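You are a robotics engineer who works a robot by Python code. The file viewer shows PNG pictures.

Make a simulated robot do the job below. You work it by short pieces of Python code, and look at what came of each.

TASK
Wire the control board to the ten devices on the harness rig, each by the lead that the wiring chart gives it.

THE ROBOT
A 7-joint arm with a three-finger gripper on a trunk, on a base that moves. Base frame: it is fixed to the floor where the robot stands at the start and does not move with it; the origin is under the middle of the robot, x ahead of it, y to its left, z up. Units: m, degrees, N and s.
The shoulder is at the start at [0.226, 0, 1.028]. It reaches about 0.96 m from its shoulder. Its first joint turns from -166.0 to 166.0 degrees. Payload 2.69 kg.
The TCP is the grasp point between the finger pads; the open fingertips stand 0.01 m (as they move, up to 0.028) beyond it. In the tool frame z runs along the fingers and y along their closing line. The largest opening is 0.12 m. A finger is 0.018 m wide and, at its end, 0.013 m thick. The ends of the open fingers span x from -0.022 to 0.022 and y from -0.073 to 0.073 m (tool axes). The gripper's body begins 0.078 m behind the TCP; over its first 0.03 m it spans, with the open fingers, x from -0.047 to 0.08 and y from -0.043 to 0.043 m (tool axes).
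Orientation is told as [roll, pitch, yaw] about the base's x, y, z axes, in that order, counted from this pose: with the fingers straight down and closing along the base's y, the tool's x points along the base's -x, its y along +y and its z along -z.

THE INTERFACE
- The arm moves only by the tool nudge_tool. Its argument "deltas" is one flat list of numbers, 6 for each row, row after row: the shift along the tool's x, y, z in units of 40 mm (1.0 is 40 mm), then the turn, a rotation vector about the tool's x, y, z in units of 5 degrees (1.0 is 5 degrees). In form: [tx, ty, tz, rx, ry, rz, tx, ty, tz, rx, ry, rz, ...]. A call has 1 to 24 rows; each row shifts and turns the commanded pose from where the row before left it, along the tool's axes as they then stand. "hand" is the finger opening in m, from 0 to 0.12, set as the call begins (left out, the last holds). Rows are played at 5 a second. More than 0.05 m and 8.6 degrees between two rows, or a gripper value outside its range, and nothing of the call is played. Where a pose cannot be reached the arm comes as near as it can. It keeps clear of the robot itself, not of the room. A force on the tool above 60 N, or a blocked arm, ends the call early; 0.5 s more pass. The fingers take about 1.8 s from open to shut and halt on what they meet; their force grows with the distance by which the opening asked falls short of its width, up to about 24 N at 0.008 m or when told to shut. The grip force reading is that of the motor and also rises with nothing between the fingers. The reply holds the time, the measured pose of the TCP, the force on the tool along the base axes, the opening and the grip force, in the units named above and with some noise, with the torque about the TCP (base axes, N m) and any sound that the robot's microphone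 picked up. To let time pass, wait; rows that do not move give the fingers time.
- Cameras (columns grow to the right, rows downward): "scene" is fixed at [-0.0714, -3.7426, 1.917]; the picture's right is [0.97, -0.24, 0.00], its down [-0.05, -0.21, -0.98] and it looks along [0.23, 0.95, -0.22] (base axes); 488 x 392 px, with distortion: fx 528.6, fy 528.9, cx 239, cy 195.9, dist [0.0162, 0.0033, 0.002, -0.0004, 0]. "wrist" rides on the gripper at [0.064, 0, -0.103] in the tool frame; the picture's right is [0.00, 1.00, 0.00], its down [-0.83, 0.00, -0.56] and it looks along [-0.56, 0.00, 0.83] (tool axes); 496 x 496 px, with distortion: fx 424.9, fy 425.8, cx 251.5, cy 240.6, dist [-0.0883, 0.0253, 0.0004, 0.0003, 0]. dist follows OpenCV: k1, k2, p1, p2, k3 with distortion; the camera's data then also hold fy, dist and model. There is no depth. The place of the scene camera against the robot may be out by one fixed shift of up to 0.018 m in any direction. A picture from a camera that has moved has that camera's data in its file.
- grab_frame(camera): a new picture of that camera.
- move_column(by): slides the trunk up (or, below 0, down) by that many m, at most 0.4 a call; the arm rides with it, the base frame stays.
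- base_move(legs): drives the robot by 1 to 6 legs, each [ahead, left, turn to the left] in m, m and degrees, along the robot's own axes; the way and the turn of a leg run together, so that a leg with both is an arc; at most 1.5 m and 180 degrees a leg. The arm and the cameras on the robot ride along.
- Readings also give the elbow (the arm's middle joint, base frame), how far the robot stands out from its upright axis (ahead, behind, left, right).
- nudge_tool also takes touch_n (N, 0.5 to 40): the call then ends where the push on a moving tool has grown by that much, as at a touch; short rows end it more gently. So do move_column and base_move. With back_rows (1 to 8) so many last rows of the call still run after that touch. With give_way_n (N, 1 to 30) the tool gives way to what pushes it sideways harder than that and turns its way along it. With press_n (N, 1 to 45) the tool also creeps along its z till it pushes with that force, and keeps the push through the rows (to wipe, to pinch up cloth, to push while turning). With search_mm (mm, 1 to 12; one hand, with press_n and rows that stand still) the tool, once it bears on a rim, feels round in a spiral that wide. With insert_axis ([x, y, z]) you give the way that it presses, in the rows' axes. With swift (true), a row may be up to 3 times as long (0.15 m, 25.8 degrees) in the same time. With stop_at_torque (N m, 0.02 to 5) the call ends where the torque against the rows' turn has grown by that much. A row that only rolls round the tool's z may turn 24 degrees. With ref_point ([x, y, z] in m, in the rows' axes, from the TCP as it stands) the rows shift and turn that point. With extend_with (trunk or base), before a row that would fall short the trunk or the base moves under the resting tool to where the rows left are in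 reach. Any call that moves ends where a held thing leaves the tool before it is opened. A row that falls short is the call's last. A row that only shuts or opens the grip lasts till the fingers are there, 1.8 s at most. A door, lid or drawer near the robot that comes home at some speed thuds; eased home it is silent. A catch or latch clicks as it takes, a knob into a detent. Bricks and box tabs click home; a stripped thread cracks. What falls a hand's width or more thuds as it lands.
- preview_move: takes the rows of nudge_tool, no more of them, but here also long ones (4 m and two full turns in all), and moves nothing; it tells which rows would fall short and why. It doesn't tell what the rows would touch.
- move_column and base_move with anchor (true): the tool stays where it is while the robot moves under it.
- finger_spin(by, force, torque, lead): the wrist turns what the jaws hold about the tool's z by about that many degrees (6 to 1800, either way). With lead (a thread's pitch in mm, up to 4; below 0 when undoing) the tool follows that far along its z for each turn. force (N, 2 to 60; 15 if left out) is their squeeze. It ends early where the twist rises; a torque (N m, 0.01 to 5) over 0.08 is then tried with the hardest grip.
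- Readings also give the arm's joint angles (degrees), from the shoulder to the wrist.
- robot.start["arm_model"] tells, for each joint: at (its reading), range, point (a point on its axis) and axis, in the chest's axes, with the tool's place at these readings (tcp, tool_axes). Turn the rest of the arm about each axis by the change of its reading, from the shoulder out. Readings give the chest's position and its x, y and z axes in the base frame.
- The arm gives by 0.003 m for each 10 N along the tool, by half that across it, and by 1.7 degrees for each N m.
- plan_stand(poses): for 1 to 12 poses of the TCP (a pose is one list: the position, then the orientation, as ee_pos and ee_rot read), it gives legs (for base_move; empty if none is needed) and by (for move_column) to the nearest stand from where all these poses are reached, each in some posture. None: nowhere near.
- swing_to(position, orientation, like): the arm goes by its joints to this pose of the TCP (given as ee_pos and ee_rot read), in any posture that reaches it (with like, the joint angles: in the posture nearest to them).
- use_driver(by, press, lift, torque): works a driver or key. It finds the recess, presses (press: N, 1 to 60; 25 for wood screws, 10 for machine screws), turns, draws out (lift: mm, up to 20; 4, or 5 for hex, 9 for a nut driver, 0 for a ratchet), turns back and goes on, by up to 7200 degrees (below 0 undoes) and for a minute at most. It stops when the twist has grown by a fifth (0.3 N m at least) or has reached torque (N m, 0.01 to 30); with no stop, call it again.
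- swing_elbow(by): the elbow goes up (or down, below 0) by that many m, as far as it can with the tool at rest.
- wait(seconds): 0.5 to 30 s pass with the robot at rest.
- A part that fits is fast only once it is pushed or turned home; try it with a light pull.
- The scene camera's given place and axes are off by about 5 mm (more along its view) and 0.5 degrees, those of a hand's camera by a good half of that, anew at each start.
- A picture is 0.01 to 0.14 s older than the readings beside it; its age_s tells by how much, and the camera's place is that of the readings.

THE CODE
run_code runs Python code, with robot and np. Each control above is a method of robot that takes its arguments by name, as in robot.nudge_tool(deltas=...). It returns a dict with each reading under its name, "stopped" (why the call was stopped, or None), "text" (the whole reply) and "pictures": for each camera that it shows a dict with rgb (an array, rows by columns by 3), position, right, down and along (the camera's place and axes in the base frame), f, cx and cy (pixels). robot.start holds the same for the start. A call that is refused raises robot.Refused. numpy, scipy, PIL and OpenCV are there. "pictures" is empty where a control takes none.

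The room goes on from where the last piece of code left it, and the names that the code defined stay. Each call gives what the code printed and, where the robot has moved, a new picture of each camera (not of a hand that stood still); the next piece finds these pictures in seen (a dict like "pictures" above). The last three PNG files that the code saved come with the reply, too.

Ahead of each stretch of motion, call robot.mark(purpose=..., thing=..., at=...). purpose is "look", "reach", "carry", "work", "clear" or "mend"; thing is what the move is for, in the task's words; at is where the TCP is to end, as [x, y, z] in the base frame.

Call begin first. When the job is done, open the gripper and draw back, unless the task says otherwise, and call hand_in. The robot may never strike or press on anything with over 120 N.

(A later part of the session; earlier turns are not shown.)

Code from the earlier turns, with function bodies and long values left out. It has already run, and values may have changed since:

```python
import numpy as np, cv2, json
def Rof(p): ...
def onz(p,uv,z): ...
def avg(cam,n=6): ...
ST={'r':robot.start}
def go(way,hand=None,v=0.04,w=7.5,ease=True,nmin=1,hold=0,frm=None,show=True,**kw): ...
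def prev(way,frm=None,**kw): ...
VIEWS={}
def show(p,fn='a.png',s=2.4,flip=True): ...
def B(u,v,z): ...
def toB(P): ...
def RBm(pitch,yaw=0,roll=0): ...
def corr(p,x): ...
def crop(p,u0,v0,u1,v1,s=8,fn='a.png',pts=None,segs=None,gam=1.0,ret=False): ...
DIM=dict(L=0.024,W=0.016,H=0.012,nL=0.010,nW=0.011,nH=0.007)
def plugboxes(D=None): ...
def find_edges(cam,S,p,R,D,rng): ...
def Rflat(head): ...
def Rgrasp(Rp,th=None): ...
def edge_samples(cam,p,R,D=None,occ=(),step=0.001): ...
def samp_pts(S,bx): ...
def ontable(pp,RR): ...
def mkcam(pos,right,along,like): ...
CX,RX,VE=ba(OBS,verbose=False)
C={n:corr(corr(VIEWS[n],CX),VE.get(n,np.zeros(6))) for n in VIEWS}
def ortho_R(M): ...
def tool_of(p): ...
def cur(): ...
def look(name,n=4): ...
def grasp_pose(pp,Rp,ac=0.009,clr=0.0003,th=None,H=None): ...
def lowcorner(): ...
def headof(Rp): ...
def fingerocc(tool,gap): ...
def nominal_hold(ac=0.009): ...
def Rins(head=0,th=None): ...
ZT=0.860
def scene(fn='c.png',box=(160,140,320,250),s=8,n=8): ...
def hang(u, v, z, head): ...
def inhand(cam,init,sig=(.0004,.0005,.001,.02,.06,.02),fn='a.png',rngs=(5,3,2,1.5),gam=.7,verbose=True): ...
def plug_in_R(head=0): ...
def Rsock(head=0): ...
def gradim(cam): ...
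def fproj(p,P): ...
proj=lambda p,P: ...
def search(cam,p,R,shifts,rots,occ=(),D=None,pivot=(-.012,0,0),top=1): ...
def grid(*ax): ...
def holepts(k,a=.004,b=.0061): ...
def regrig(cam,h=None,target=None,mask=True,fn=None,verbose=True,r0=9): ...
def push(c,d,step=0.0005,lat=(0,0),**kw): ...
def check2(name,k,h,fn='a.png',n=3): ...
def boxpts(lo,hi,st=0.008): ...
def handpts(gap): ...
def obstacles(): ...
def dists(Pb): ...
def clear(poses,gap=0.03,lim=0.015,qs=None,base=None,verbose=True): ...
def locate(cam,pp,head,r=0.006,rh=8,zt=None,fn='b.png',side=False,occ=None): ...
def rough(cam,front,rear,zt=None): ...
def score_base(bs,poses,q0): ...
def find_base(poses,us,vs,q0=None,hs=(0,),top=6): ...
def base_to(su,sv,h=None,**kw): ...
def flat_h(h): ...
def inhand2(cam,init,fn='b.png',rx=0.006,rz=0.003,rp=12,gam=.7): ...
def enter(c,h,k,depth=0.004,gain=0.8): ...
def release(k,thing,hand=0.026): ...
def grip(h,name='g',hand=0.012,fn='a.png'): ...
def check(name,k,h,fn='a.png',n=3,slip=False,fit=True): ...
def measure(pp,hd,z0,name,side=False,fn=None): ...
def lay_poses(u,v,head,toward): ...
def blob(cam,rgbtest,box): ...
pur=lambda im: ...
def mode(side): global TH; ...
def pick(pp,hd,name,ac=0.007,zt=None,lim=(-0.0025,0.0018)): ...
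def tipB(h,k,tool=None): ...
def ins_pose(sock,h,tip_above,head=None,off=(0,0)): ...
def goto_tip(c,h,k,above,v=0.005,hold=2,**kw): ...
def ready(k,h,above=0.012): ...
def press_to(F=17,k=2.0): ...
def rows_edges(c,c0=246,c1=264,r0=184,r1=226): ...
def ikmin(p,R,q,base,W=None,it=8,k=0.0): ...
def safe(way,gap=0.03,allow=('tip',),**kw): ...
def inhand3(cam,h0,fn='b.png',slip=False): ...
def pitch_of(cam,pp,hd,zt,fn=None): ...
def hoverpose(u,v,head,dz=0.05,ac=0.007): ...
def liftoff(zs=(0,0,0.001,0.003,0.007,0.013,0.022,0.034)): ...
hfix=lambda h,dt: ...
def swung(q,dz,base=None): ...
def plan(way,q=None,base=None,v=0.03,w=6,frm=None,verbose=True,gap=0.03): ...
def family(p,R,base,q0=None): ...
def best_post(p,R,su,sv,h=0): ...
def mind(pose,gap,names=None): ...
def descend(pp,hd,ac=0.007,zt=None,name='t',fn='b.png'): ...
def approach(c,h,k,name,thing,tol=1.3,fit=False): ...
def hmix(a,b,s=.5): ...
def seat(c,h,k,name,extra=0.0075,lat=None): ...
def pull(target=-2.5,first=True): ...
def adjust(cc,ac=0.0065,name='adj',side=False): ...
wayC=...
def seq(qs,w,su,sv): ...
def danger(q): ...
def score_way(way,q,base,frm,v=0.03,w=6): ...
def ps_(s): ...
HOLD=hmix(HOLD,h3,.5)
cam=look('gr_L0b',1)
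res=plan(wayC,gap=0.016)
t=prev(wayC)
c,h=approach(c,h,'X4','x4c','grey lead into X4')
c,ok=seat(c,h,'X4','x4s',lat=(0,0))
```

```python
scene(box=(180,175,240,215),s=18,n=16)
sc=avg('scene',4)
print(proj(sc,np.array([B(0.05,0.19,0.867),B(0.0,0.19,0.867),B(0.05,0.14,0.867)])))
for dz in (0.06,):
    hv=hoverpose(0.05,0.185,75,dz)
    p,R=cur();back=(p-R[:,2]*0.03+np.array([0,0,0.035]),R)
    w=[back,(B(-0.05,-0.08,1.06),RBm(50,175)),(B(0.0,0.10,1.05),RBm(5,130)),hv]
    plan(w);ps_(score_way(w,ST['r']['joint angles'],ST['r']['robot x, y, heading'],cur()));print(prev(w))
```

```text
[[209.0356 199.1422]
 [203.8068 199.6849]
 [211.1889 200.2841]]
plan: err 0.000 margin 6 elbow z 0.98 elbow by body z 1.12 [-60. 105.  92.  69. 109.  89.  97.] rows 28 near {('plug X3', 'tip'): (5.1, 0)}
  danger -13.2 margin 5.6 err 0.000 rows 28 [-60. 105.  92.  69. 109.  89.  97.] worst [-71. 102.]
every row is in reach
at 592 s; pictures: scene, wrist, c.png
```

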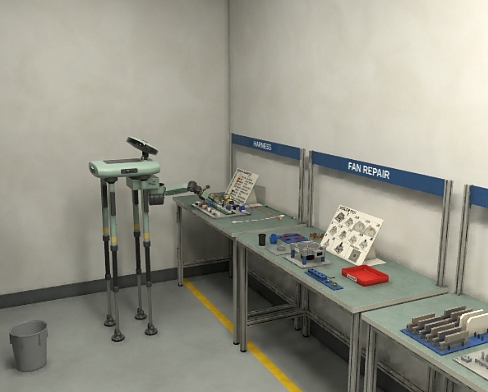

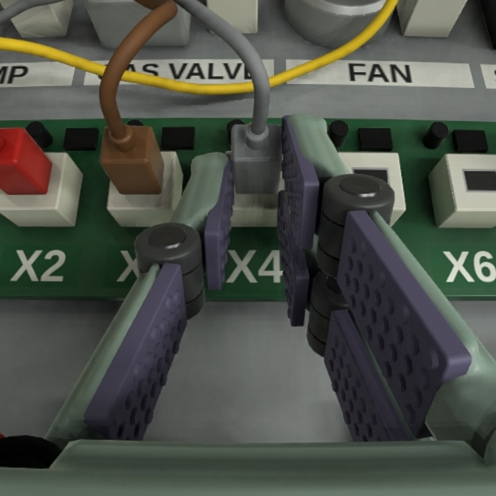

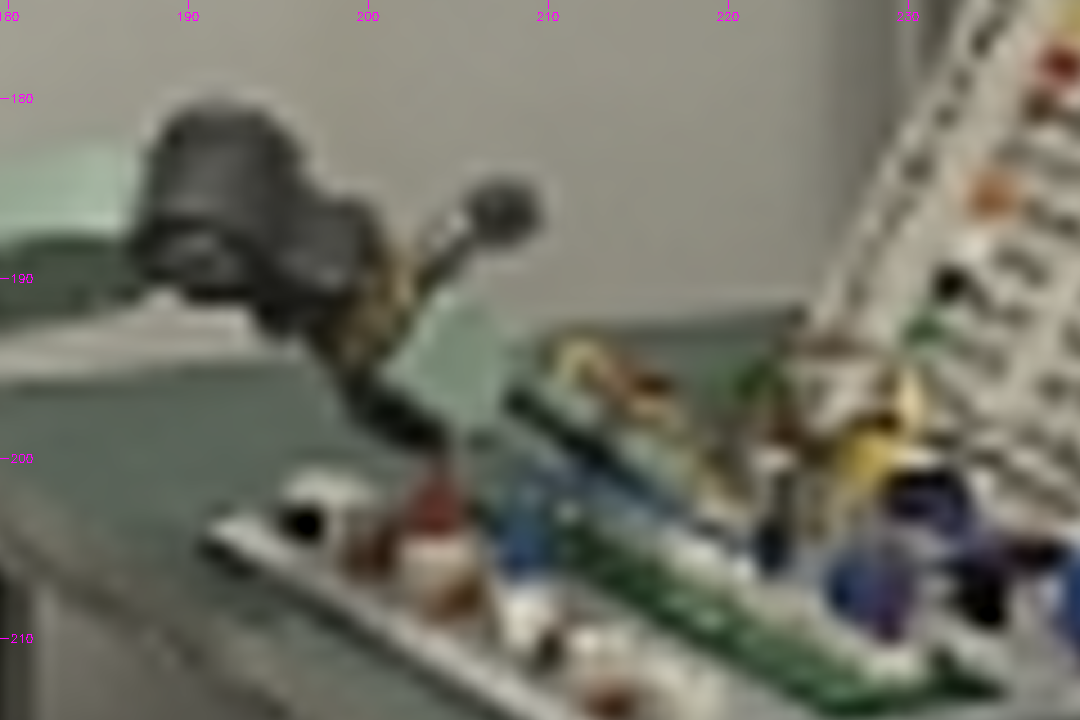

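```python
p,R=cur();back=(p-R[:,2]*0.03+np.array([0,0,0.035]),R)
release('X4','grey lead at X4',hand=0.023)
TH=33;hv=hoverpose(0.05,0.185,75,0.06)
robot.mark(purpose='reach',thing='free end of grey lead',at=list(hv[0]))
w=[back,(B(-0.05,-0.08,1.06),RBm(50,175)),(B(0.01,0.09,1.05),RBm(10,125)),(B(0.035,0.145,0.985),RBm(-18,88))]
if safe(w,gap=0.023):
    r=go(w,v=0.032,w=7,hold=1)
    cam=look('gr2a',3);show(cam,flip=False)
```

```text
t 592.7 p [0.7613, 0.4501, 0.9272] r [-0.4, 53.3, -169.0] F [-0.8, 0.7, -0.4] gap 0.0233 gf 0.0 q [-81.9, 81.2, 78.2, 133.0, 129.6, 69.8, -52.2] stop None ['mean force: [-0.19, 0.28, 0.16]', "joints allow a turn about the tool's z of: [100.0, -170.0]", 'stops so far: 1']
plan: err 0.000 margin 6 elbow z 0.98 elbow by body z 1.11 [-53. 105.  87.  50.  98. 101.  97.] rows 25 near {('plug X3', 'tip'): (8.8, 0), ('plug X4', 'tip'): (2.8, 0)}
t 597.7 p [0.7673, 0.7265, 0.986] r [-0.7, -17.9, 99.7] F [-0.4, 0.3, 0.3] gap 0.0233 gf 0.0 q [-54.3, 105.7, 85.5, 51.6, 98.3, 101.0, 96.7] stop None ["joints allow a turn about the tool's z of: [70.0, -270.0]", 'stops so far: 1']
at 598 s; pictures: scene, wrist, a.png
```

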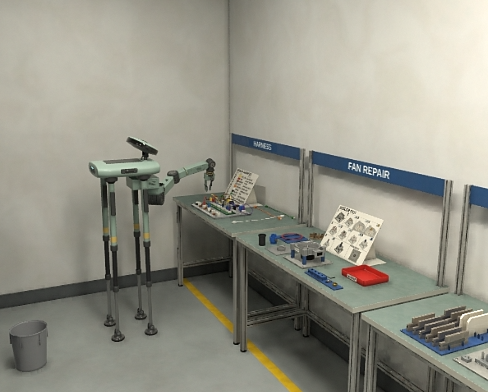

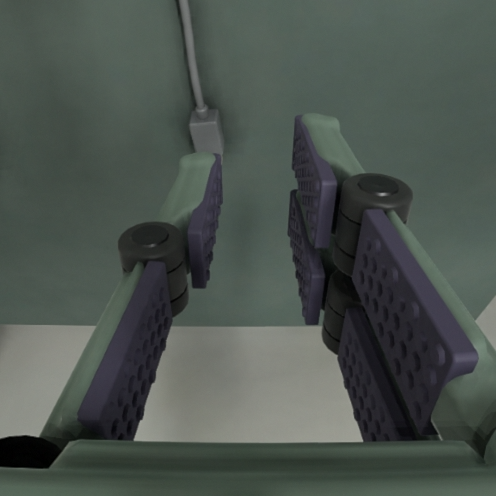

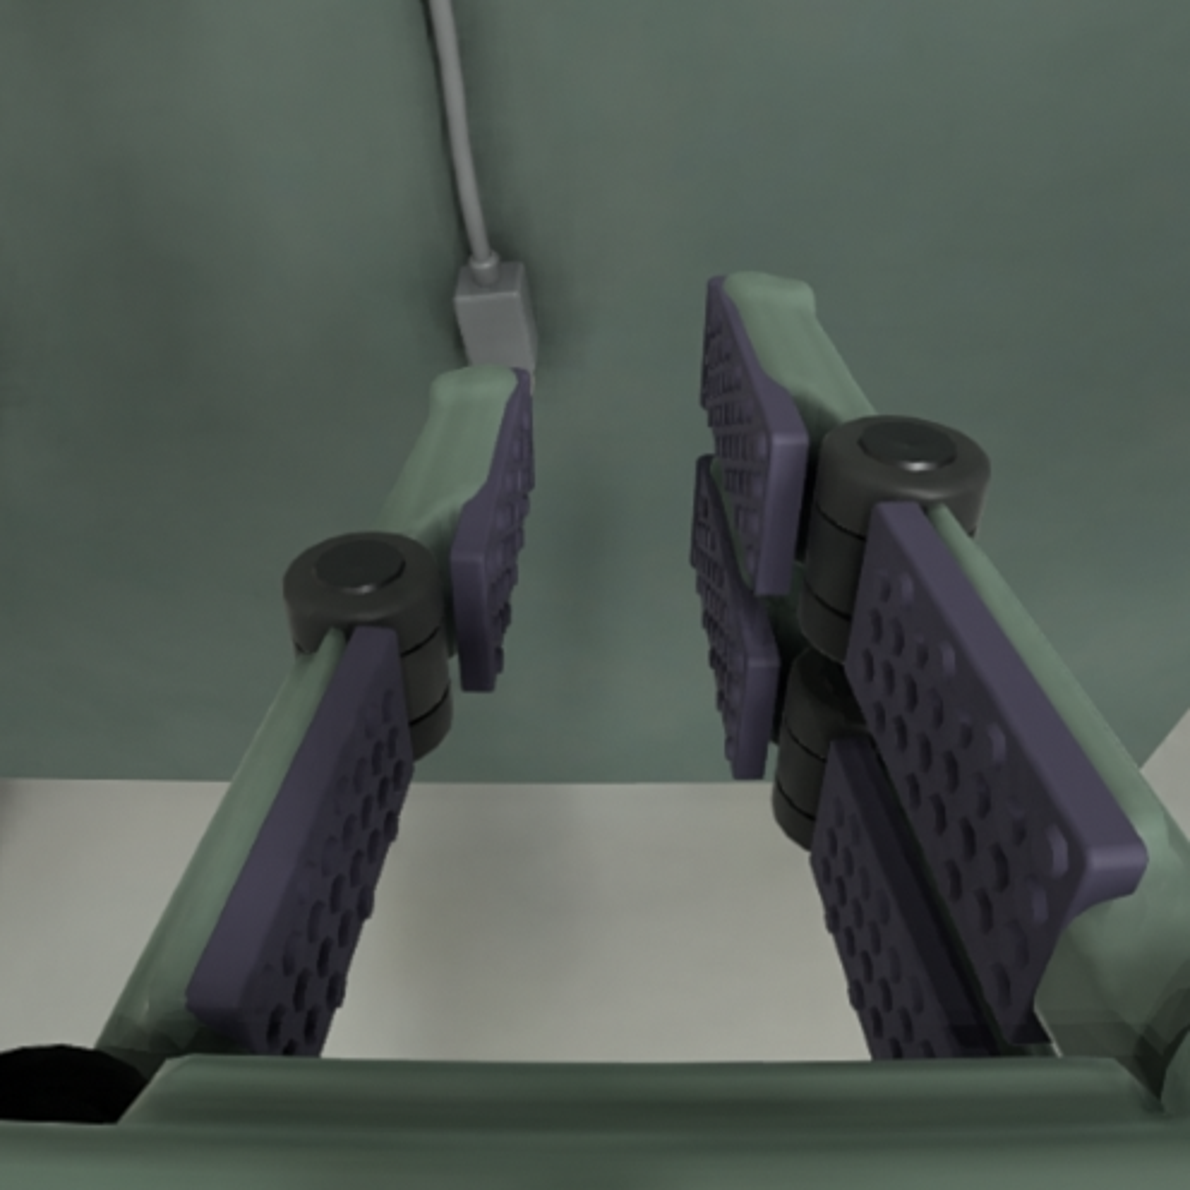

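```python
pp,hd=rough(cam,(210.5,153),(204,122));print(toB(pp),hd)
pp,hd=locate(cam,pp,hd,r=0.007,rh=10)
u,v,_=toB(pp);hv=hoverpose(u,v,hd,0.028)
robot.mark(purpose='reach',thing='free end of grey lead',at=list(hoverpose(u,v,hd,0)[0]))
if safe([hv]):
    go([hv],hand=0.03,v=0.025,w=6,hold=1)
    cam=look('gr2b',3);pp,hd=locate(cam,pp,hd,r=0.005,rh=8);pitch_of(cam,pp,hd,ZT)
```

```text
[0.0642 0.2147 0.871 ] 93.51467640913643
search score 0.428 [ 0.2871 -0.6845  0.    ] (0, 0, np.float64(-1.0))
fit n 120 rms 0.31 d [0.44 0.15 0.01] [ 0.  -0.   0.4] sd [0.22 0.07 0.1 ] [0.1 0.1 0.4] {}
plug at [0.0648 0.2155 0.8666] heading 92.9
plan: err 0.000 margin 16 elbow z 1.09 elbow by body z 0.00 [-47. 101.  96.  43. 111.  93.  93.] rows 4 near {}
t 599.3 p [0.7877, 0.7799, 0.9243] r [0.0, -32.9, 104.5] F [-0.9, 0.5, -0.3] gap 0.03 gf 0.1 q [-47.6, 101.5, 96.4, 44.6, 110.5, 93.0, 92.2] stop None ["joints allow a turn about the tool's z of: [80.0, -270.0]", 'stops so far: 1']
search score 0.538 [-0.79   -0.1423  0.    ] (0, 0, np.float64(1.0))
fit n 112 rms 0.41 d [-0.19 -0.14  0.06] [-0.   0.   0.3] sd [0.15 0.05 0.1 ] [0.1 0.1 0.3] {}
plug at [0.0649 0.2145 0.8666] heading 94.2
search score 0.541 [ 0.2  -0.01  0.  ] (0, np.float64(0.0), 0)
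fit n 112 rms 0.41 d [-0.23  0.    0.11] [-0.   0.3 -0. ] sd [0.16 0.05 0.13] [0.2 0.4 0.3] {}
tail up 0.3
at 599 s; pictures: scene, wrist, b.png
```

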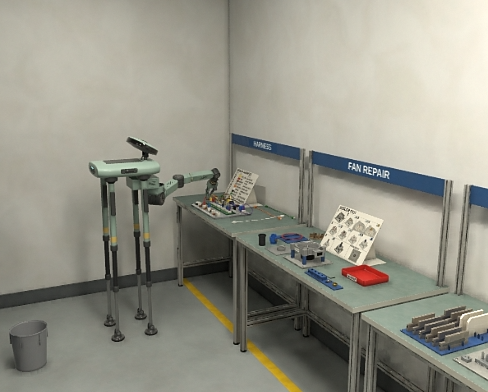

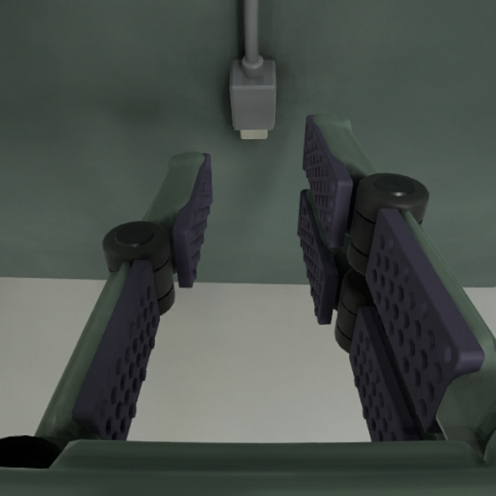

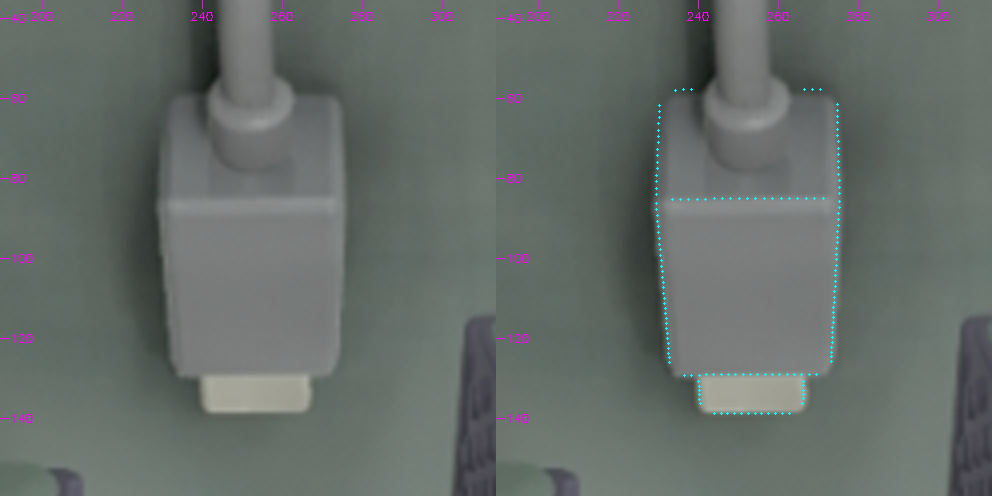

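```python
HOLD=pick(pp,hd,'gr2',ac=0.0071,lim=(-0.0013,0.0008))
if HOLD is not None:
    robot.mark(purpose='carry',thing='grey lead to PRESSURE SWITCH',at=list(ins_pose('PRESS',HOLD,0.012)[0]))
    liftoff()
    h2=inhand3(look('gr2l',3),HOLD)
    TH=34
```

```text
t 601.9 p [0.7897, 0.7813, 0.8957] r [-0.1, -33.0, 105.6] F [0.5, -0.5, 0.5] gap 0.03 gf 0.1 q [-46.7, 99.2, 97.5, 43.3, 111.2, 91.4, 90.7] stop stopped in row 11: the force on the tool changed by as much as was asked; the commanded pose now lies on the row's line, as far along as the tool got ["joints allow a turn about the tool's z of: [80.0, -270.0]", 'stops so far: 1', "stopped in row 11: the force on the tool changed by as much as was asked; the commanded pose now lies on the row's line, as far along as the tool got"]
corner [0.0539 0.1884 0.8602]
search score 0.532 [ 1.4 -0.1  0. ] (0, 0, np.float64(0.5))
fit n 108 rms 0.37 d [-0.06 -0.03  0.08] [-0.  -0.   0.3] sd [0.18 0.05 0.1 ] [0.1 0.1 0.3] {}
plug at [0.0647 0.2158 0.8665] heading 95.0
finger corner a,lat,h [ 8.3 -2.   7.3]
t 602.8 p [0.7896, 0.7812, 0.8958] r [0.0, -33.1, 105.6] F [-0.3, -0.1, -0.2] gap 0.03 gf 0.1 q [-46.9, 99.2, 97.5, 43.8, 111.2, 91.5, 90.5] stop None ["joints allow a turn about the tool's z of: [80.0, -270.0]", 'stops so far: 1']
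search score 0.520 [1.7 0.2 0. ] (0, 0, np.float64(0.5))
fit n 108 rms 0.41 d [0.04 0.25 0.07] [-0.  -0.   0.3] sd [0.2  0.05 0.1 ] [0.1 0.1 0.3] {}
plug at [0.0641 0.2162 0.866 ] heading 95.0
finger corner a,lat,h [ 7.4 -1.4  7.4]
t 603.9 p [0.7895, 0.7811, 0.8953] r [0.0, -33.1, 105.6] F [0.0, 0.3, -0.2] gap 0.0159 gf 9.7 q [-47.0, 99.2, 97.6, 43.9, 111.2, 91.5, 90.4] stop None ['mean force: [-0.25, -0.1, 0.53]', "joints allow a turn about the tool's z of: [80.0, -270.0]", 'stops so far: 1']
search score 0.446 [0.  0.  0.6] (0, np.float64(-0.5), 0)
in hand [-4.79  0.   37.26] tip [-13.03   0.    42.56] turn [ 0.  -0.2 -0. ] finger corner a,h [7.4 6.9] W 15.77
t 606.0 p [0.7893, 0.7793, 0.93] r [0.0, -32.9, 105.7] F [-0.2, 1.0, -0.5] gap 0.0159 gf 8.9 q [-46.1, 101.8, 96.8, 41.9, 110.1, 93.4, 92.7] stop None ["joints allow a turn about the tool's z of: [80.0, -270.0]", 'stops so far: 1']
search score 0.382 [ 0.  0. -0.] (0, np.float64(-0.5), 0)
in hand [-4.81 -0.04 37.26] tip [-13.07  -0.04  42.54] turn [-0.  -0.4  0. ] finger corner a,h [7.4 6.9] W 15.71
at 606 s; pictures: scene, wrist, a.png, b.png
```

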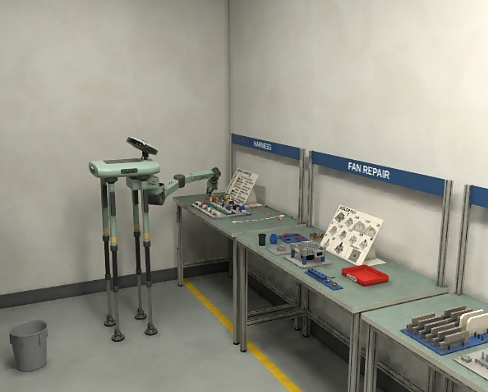

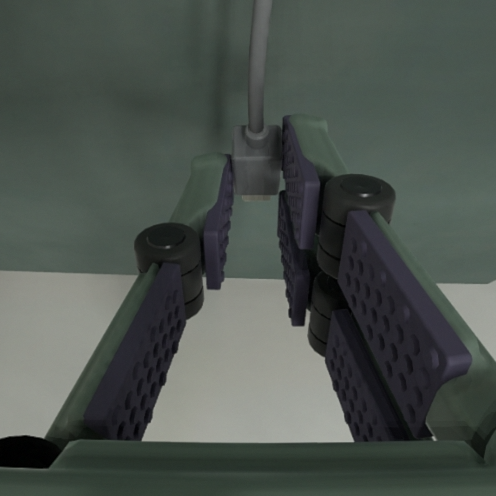

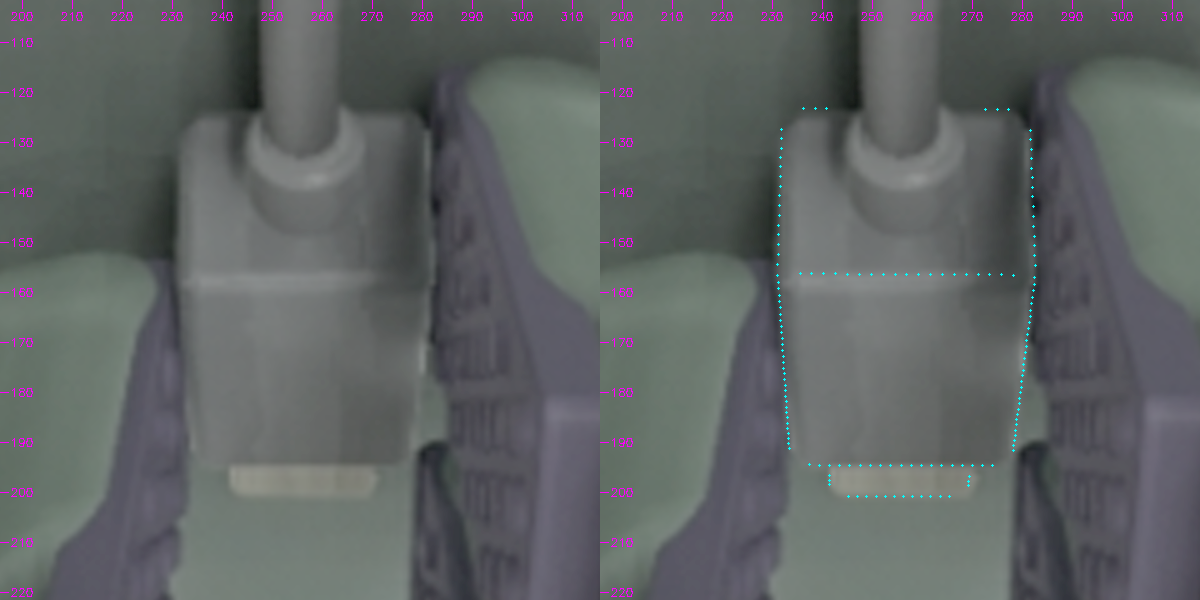

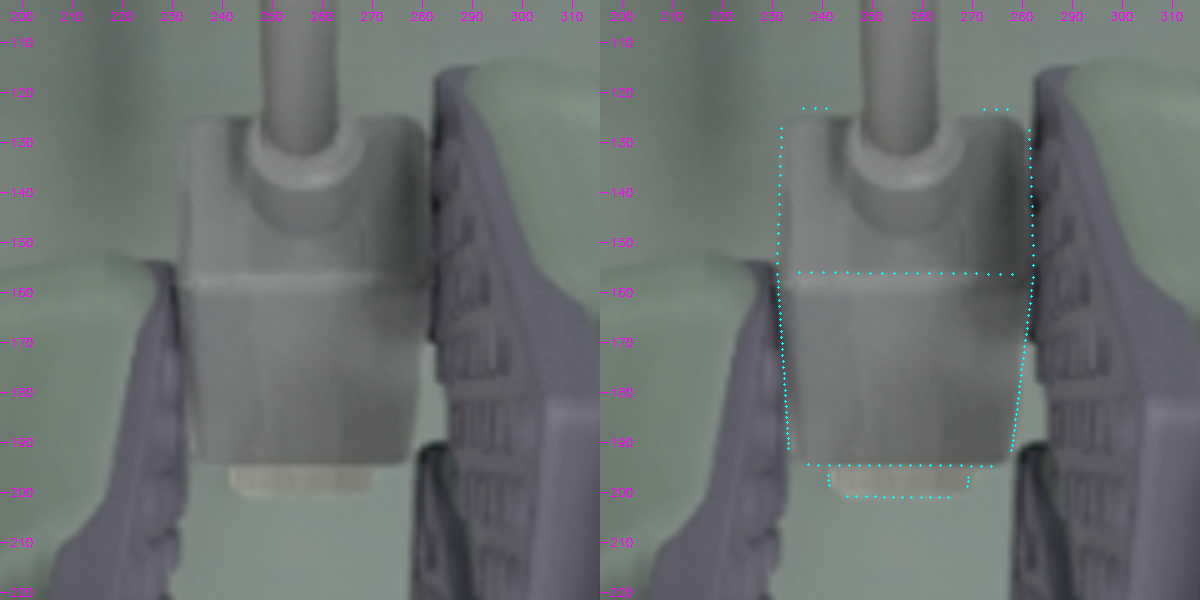

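```python
HOLD=hmix(HOLD,h2,.5)
w=[(B(0.03,0.16,1.01),RBm(0,122)),(B(-0.07,0.06,1.03),RBm(45,166)),ready('PRESS',HOLD)[0]]
s=score_way(w+[ins_pose('PRESS',HOLD,-0.012)],ST['r']['joint angles'],ST['r']['robot x, y, heading'],cur());ps_(s)
print(prev(w+[ins_pose('PRESS',HOLD,-0.016)]))
print(mind(ins_pose('PRESS',HOLD,-DIM['nL']),0.016),mind(ins_pose('PRESS',HOLD,-DIM['nL']),0.023))
plan(w,gap=0.016)
```

```text
danger -15.3 margin 5.4 err 0.009 rows 25 [-112.   69.   78.  142.  120.   62.  -28.] worst [-70. 100.]
would fall short: row 5, 6 (row 5: the arm is stretched; short by 0.005 m and 3.0 degrees; another posture of the arm reaches the last pose; with extend_with the robot looks for a place from which the rows are in reach)
{'socket PRESS': ('tip', 0.2), 'dev PRESS': ('tip', 0.1), 'dev FLOW': ('tip', 23.0)} {'socket PRESS': ('tip', 0.2), 'dev PRESS': ('tip', 0.1), 'dev FLOW': ('tip', 19.5)}
plan: err 0.456 margin 0 elbow z 1.10 elbow by body z 0.00 [-47. 105.  34.   2. 104. 103.  49.] rows 23 near {}
at 606 s; pictures: scene, wrist
```

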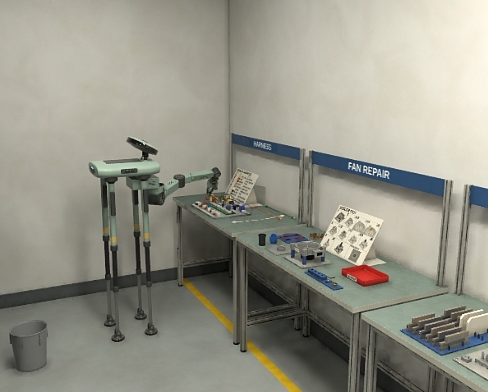

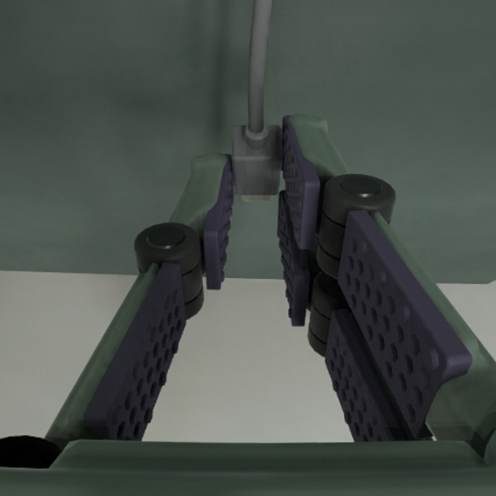

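```python
q0=ST['r']['joint angles'];base=ST['r']['robot x, y, heading'];out=[]
for a,ra in [((0.0,0.15,1.0),(0,112)),((-0.02,0.15,1.0),(-5,110)),((0.0,0.14,1.0),(10,115))]:
    for b,rb in [((-0.07,0.06,1.02),(45,160)),((-0.08,0.08,1.02),(45,150)),((-0.06,0.07,1.02),(50,165))]:
        w=[(B(*a),RBm(*ra)),(B(*b),RBm(*rb)),ready('PRESS',HOLD)[0]]
        s=score_way(w+[ins_pose('PRESS',HOLD,-0.012)],q0,base,cur());print(a,ra,b,rb,prev(w)[:40]);ps_(s)
k=[n for n in VIEWS if VIEWS[n] is not None][:12];print(k)
```

```text
(0.0, 0.15, 1.0) (0, 112) (-0.07, 0.06, 1.02) (45, 160) every row is in reach
  danger -16.4 margin 5.4 err 0.000 rows 24 [-111.   67.   77.  142.  120.   63.  -27.] worst [-69. 100.]
(0.0, 0.15, 1.0) (0, 112) (-0.08, 0.08, 1.02) (45, 150) every row is in reach
  danger -16.7 margin 5.4 err 0.000 rows 25 [-111.   67.   77.  142.  120.   64.  -27.] worst [-68. 100.]
(0.0, 0.15, 1.0) (0, 112) (-0.06, 0.07, 1.02) (50, 165) every row is in reach
  danger -16.5 margin 5.4 err 0.000 rows 26 [-111.   67.   77.  142.  120.   63.  -27.] worst [-71.  98.]
(-0.02, 0.15, 1.0) (-5, 110) (-0.07, 0.06, 1.02) (45, 160) every row is in reach
  danger -14.5 margin 5.4 err 0.000 rows 24 [-111.   67.   77.  142.  120.   63.  -27.] worst [-69. 101.]
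(-0.02, 0.15, 1.0) (-5, 110) (-0.08, 0.08, 1.02) (45, 150) every row is in reach
  danger -14.7 margin 5.4 err 0.000 rows 25 [-111.   67.   77.  142.  120.   63.  -27.] worst [-69. 101.]
(-0.02, 0.15, 1.0) (-5, 110) (-0.06, 0.07, 1.02) (50, 165) every row is in reach
  danger -14.8 margin 5.4 err 0.000 rows 26 [-111.   67.   77.  142.  120.   64.  -27.] worst [-68. 101.]
(0.0, 0.14, 1.0) (10, 115) (-0.07, 0.06, 1.02) (45, 160) every row is in reach
  danger -18.2 margin 5.4 err 0.000 rows 25 [-112.   68.   78.  142.  120.   63.  -27.] worst [-68.  98.]
(0.0, 0.14, 1.0) (10, 115) (-0.08, 0.08, 1.02) (45, 150) every row is in reach
  danger -18.1 margin 5.4 err 0.000 rows 25 [-111.   67.   77.  142.  120.   63.  -27.] worst [-69.  98.]
(0.0, 0.14, 1.0) (10, 115) (-0.06, 0.07, 1.02) (50, 165) every row is in reach
  danger -18.4 margin 5.4 err 0.000 rows 26 [-112.   68.   77.  142.  120.   63.  -27.] worst [-68.  98.]
['w0', 'w1', 'w2', 'w3', 'w4', 'w5', 'w6', 'w6b', 'w6c', 'w7', 'w8', 'w9']
at 606 s; pictures: scene, wrist
```

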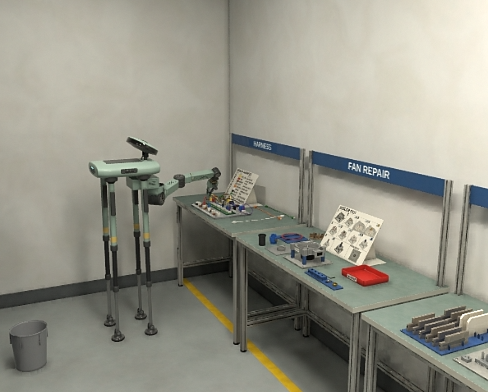

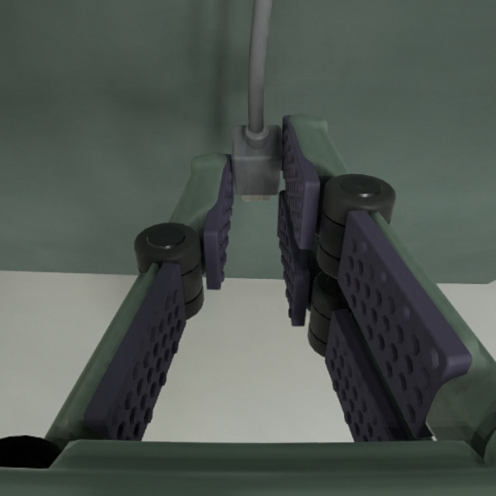

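```python
w=[(B(0.0,0.15,1.0),RBm(0,112)),(B(-0.08,0.07,1.025),RBm(45,158)),ready('PRESS',HOLD)[0]]
if safe(w,gap=0.016):
    r=go(w,v=0.025,w=6,hold=2)
    c,h=check('pra','PRESS',HOLD)
    show(c,'b.png',flip=False)
```

```text
plan: err 0.000 margin 7 elbow z 0.94 elbow by body z 1.10 [-108.   73.   68.  140.  112.   66.  -29.] rows 23 near {}
t 609.1 p [0.6972, 0.6715, 1.0137] r [-4.9, 25.2, 147.4] F [-0.5, 0.6, 0.8] gap 0.0159 gf 8.6 q [-79.8, 94.6, 64.3, 77.9, 76.9, 94.2, 40.3] stop None ["joints allow a turn about the tool's z of: [130.0, -220.0]", 'stops so far: 1']
t 611.7 p [0.6315, 0.5364, 0.9726] r [-0.2, 57.0, -168.8] F [0.4, 0.2, -0.2] gap 0.0159 gf 10.0 q [-107.9, 71.9, 66.9, 140.1, 111.2, 67.7, -28.1] stop None ['mean force: [-0.25, -0.04, -0.46]', "joints allow a turn about the tool's z of: [210.0, -160.0]", 'stops so far: 1']
search score 0.473 [0.  0.  0.6] (0, np.float64(3.0), 0)
in hand [-4.79 -0.03 37.28] tip [-12.79  -0.03  42.94] turn [-0.   1.3 -0. ] finger corner a,h [7.4 6.2] W 15.59
reg {'PRESS': 40} rms 0.12 shift [-0.1  -0.93 -2.01] [-0.15  0.04  0.03]
tip rel socket mm [-1.13  0.77 38.86] tilt [-0.1 -2.3 -0.1]
at 612 s; pictures: scene, wrist, a.png, b.png
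```

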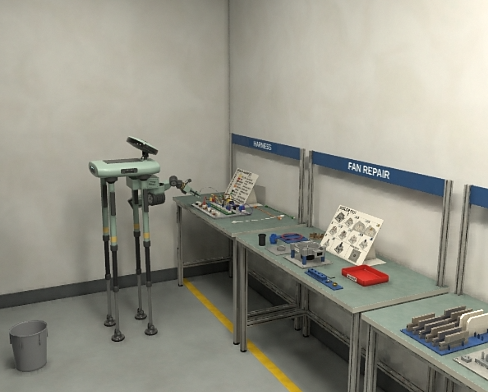

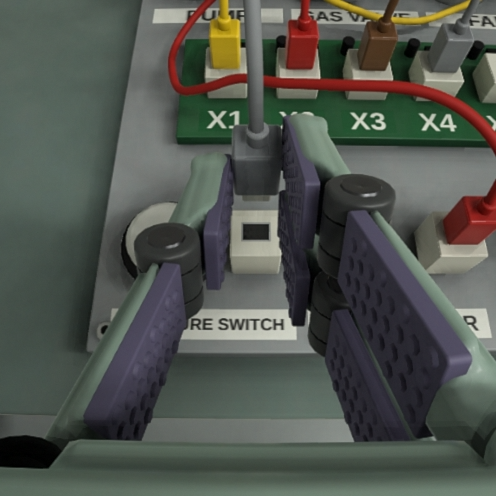

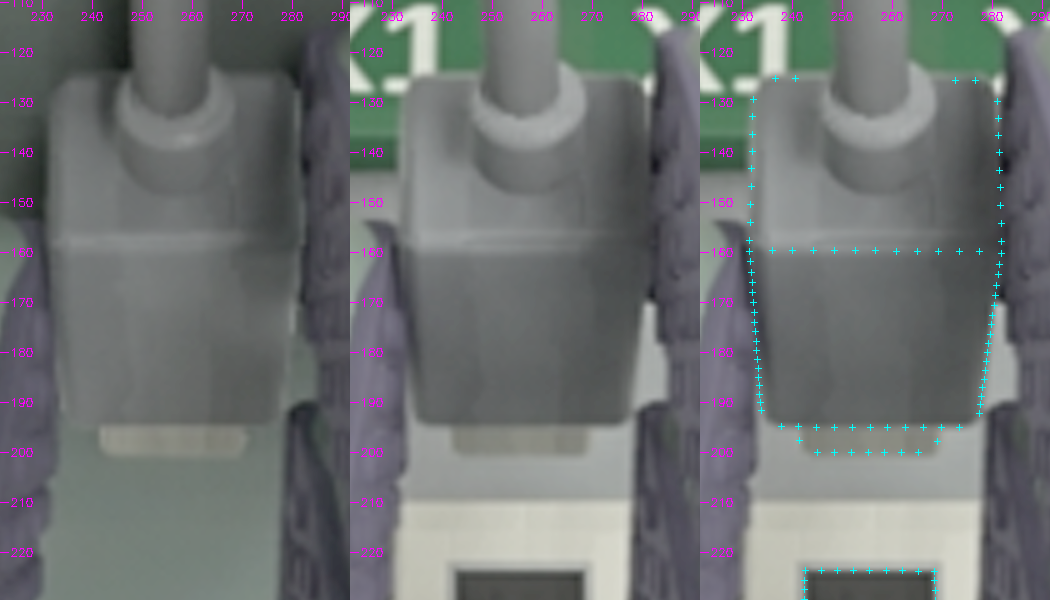

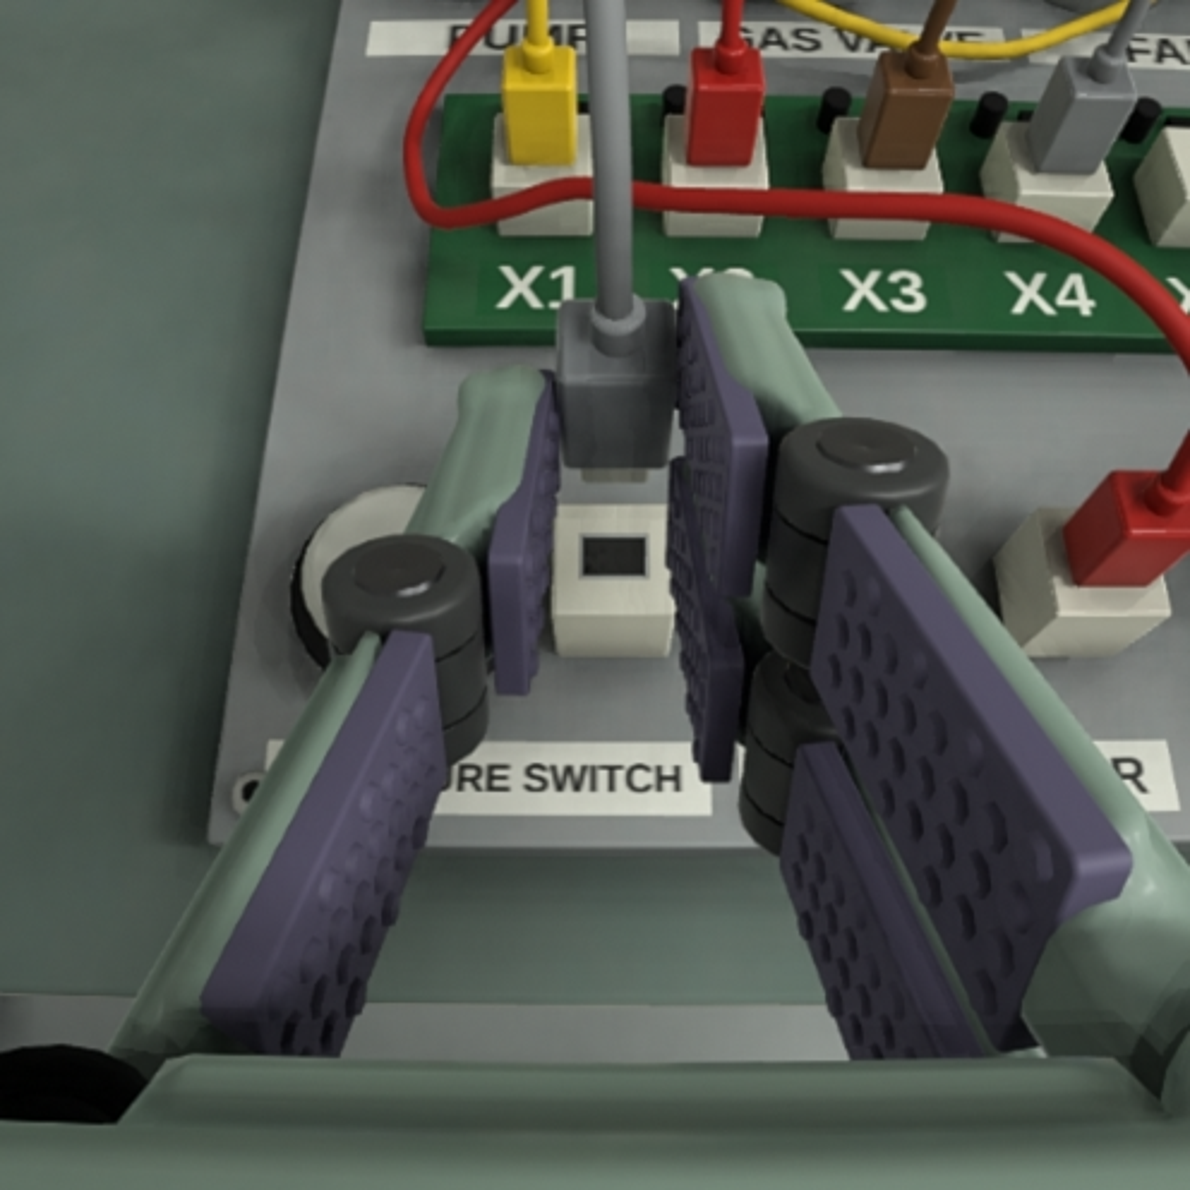

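```python
h=hmix(HOLD,h,.3)
goto_tip(c,h,'PRESS',0.010,v=0.012,hold=2)
c,h=check('prb','PRESS',h,fit=False)
c,h=approach(c,h,'PRESS','prc','grey lead into PRESSURE SWITCH')
```

```text
t 613.1 p [0.6349, 0.5358, 0.9447] r [-0.7, 56.6, -169.1] F [0.0, 0.7, -1.0] gap 0.0159 gf 9.0 q [-109.0, 69.1, 71.6, 140.9, 115.5, 66.7, -27.1] stop None ['mean force: [0.17, -0.05, -0.36]', "joints allow a turn about the tool's z of: [170.0, -160.0]", 'stops so far: 1']
reg {'PRESS': 27} rms 0.11 shift [-1.01 -2.07 -1.52] [-0.06  0.07  0.03]
tip rel socket mm [ 0.8  -0.67  9.66] tilt [ 0.3  0.  -0.2]
t 614.0 p [0.6321, 0.5353, 0.9381] r [0.2, 56.9, -168.0] F [0.1, -0.1, -0.7] gap 0.0159 gf 9.0 q [-109.7, 68.1, 72.6, 141.3, 116.5, 66.4, -27.2] stop None ['mean force: [0.19, 0.18, -0.31]', "joints allow a turn about the tool's z of: [170.0, -170.0]", 'stops so far: 1']
reg {'PRESS': 17} rms 0.18 shift [-0.34  0.25 -2.09] [-0.05 -0.   -0.14]
tip rel socket mm [-0.39 -0.54  3.72] tilt [-0.3 -0.3  0.3]
t 616.6 p [0.6339, 0.5365, 0.9329] r [0.2, 56.8, -168.3] F [-0.9, 0.8, -0.9] gap 0.0159 gf 8.9 q [-109.9, 67.7, 73.3, 141.1, 117.0, 66.1, -26.6] stop stopped in row 10: the force on the tool changed by as much as was asked; the commanded pose now lies on the row's line, as far along as the tool got ["joints allow a turn about the tool's z of: [170.0, -170.0]", 'stops so far: 1', "stopped in row 10: the force on the tool changed by as much as was asked; the commanded pose now lies on the row's line, as far along as the tool got"]
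reg {'PRESS': 4} rms 0.24 shift [-1.71 -0.71 -0.86] [-0.07  0.02 -0.  ]
tip rel socket mm [0.02 0.65 0.03] tilt [-0.2 -0.3  0.1]
at 617 s; pictures: scene, wrist, b.png, a.png
```

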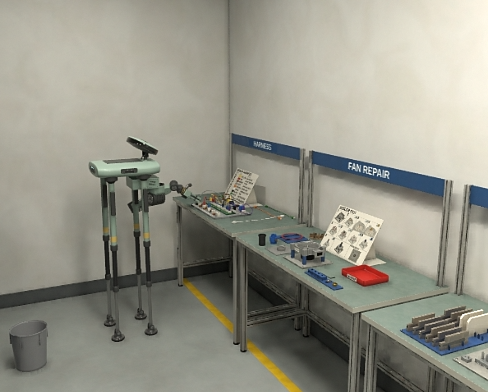

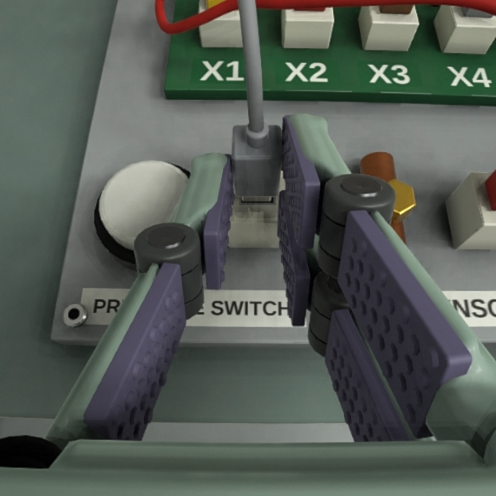

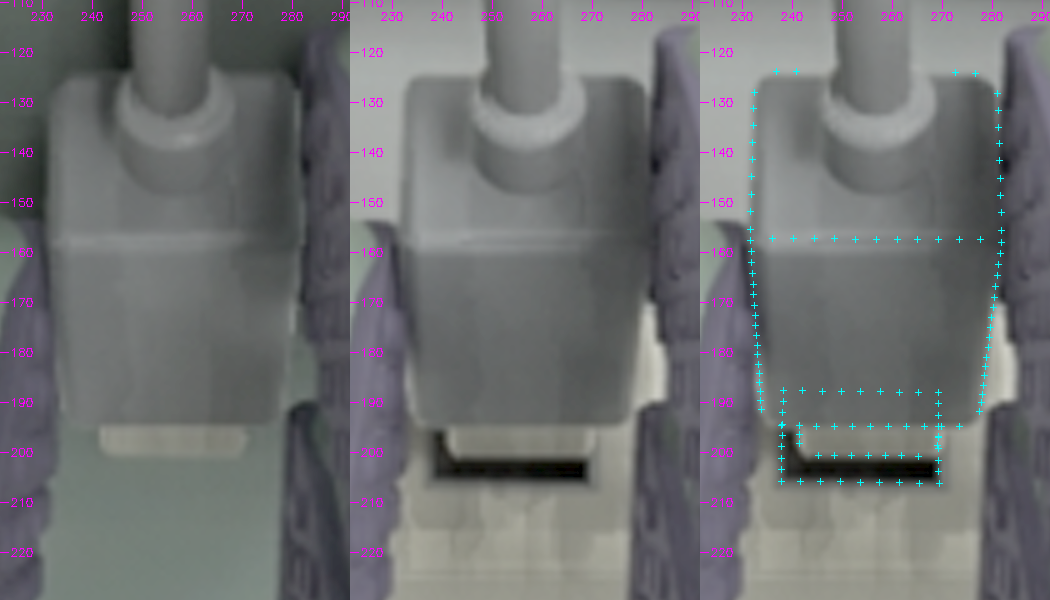

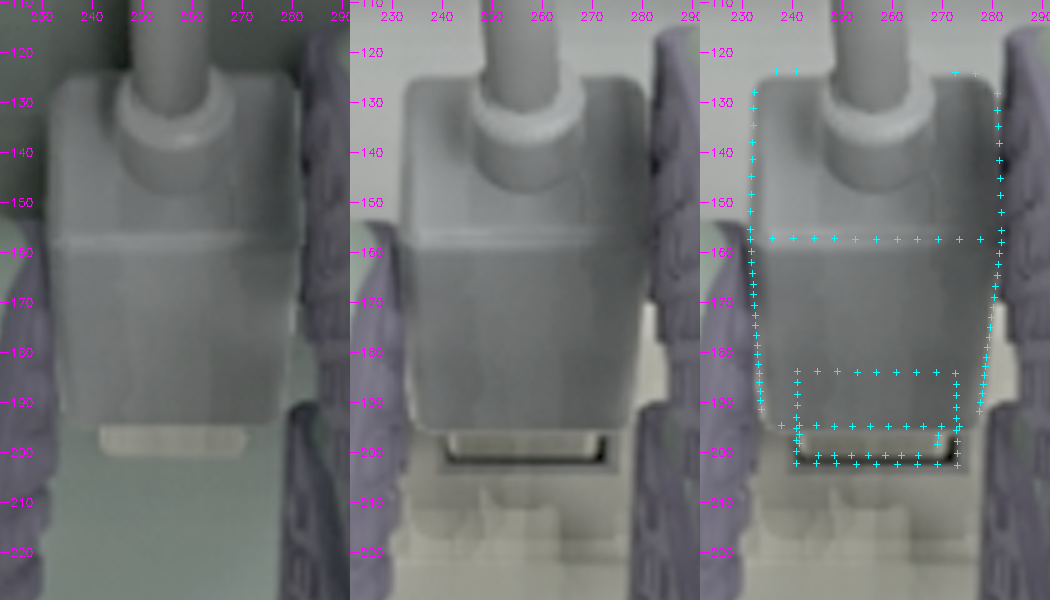

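```python
c,ok=seat(c,h,'PRESS','prs',lat=(-0.0002,-0.0003))
```

```text
t 620.2 p [0.6312, 0.5348, 0.9249] r [0.0, 58.1, -168.4] F [-1.0, 0.6, 14.5] gap 0.0159 gf 23.9 q [-111.4, 65.7, 75.6, 141.9, 119.4, 64.7, -25.7] stop None ["joints allow a turn about the tool's z of: [160.0, -170.0]", 'heard: snap', 'stops so far: 1']
sank 9.0 mm
 up 7.0 mm -> 0.4 N []
 up 1.8 mm -> -2.4 N []
pull: rose 0.5 mm holds True
snapped True holds True
at 622 s; pictures: scene, wrist, a.png
```

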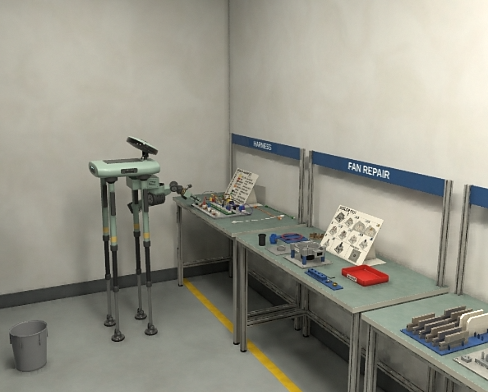

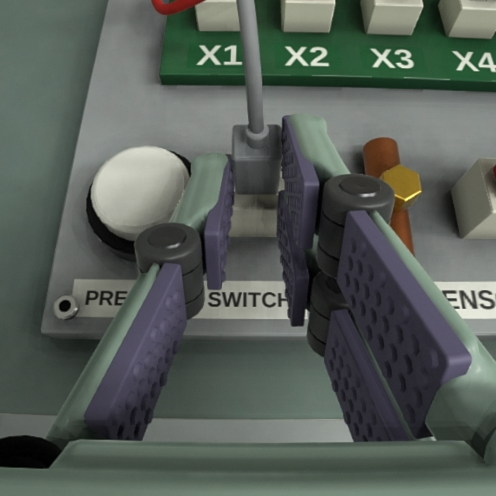

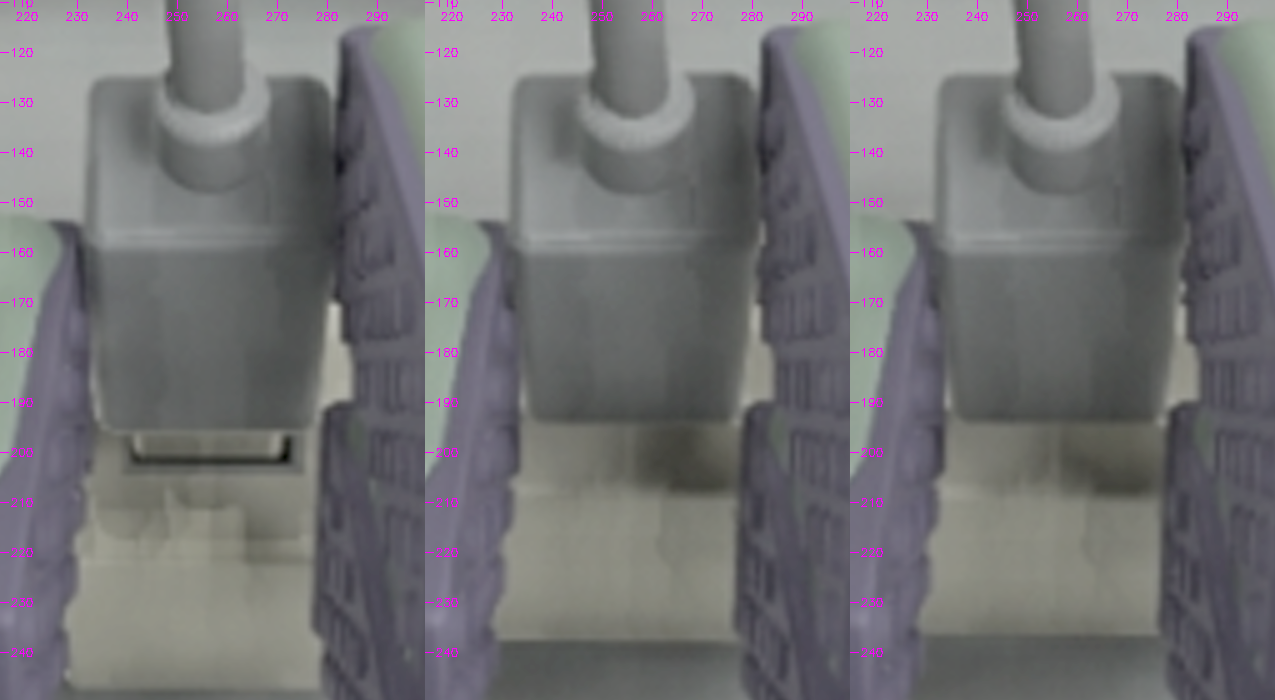

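```python
cu=C['gr_up']
crop(cu,100,190,200,260,10,'a.png',gam=.8)
crop(cu,370,180,496,270,9,'b.png',gam=.8)
corner=B(0.44,0.56,0.95);ims=[]
for n,vw in VIEWS.items():
    try:
        cc=corr(vw,CX);d=(corner-cc['position'])@Rof(cc)
        if d[2]>0.1 and abs(d[0]/d[2])<.55 and abs(d[1]/d[2])<.6: print(n,toB(cc['position']).round(2),proj(cc,corner[None]).round(0))
    except Exception as e: print(n,e)
```

```text
w54 [ 0.22 -0.49  0.98] [[142. 395.]]
w55t [ 0.21 -0.49  0.95] [[168. 414.]]
w55g [ 0.21 -0.49  0.95] [[168. 415.]]
w57 [ 0.21 -0.49  0.98] [[170. 413.]]
bl_again [ 0.21 -0.49  0.98] [[170. 413.]]
bl2t [ 0.21 -0.49  0.95] [[171. 427.]]
bl2g [ 0.21 -0.49  0.95] [[171. 427.]]
bl_lift [ 0.21 -0.49  0.98] [[173. 410.]]
bk_hang [0.08 0.02 1.47] [[83. 38.]]
at 622 s; pictures: a.png, b.png
```

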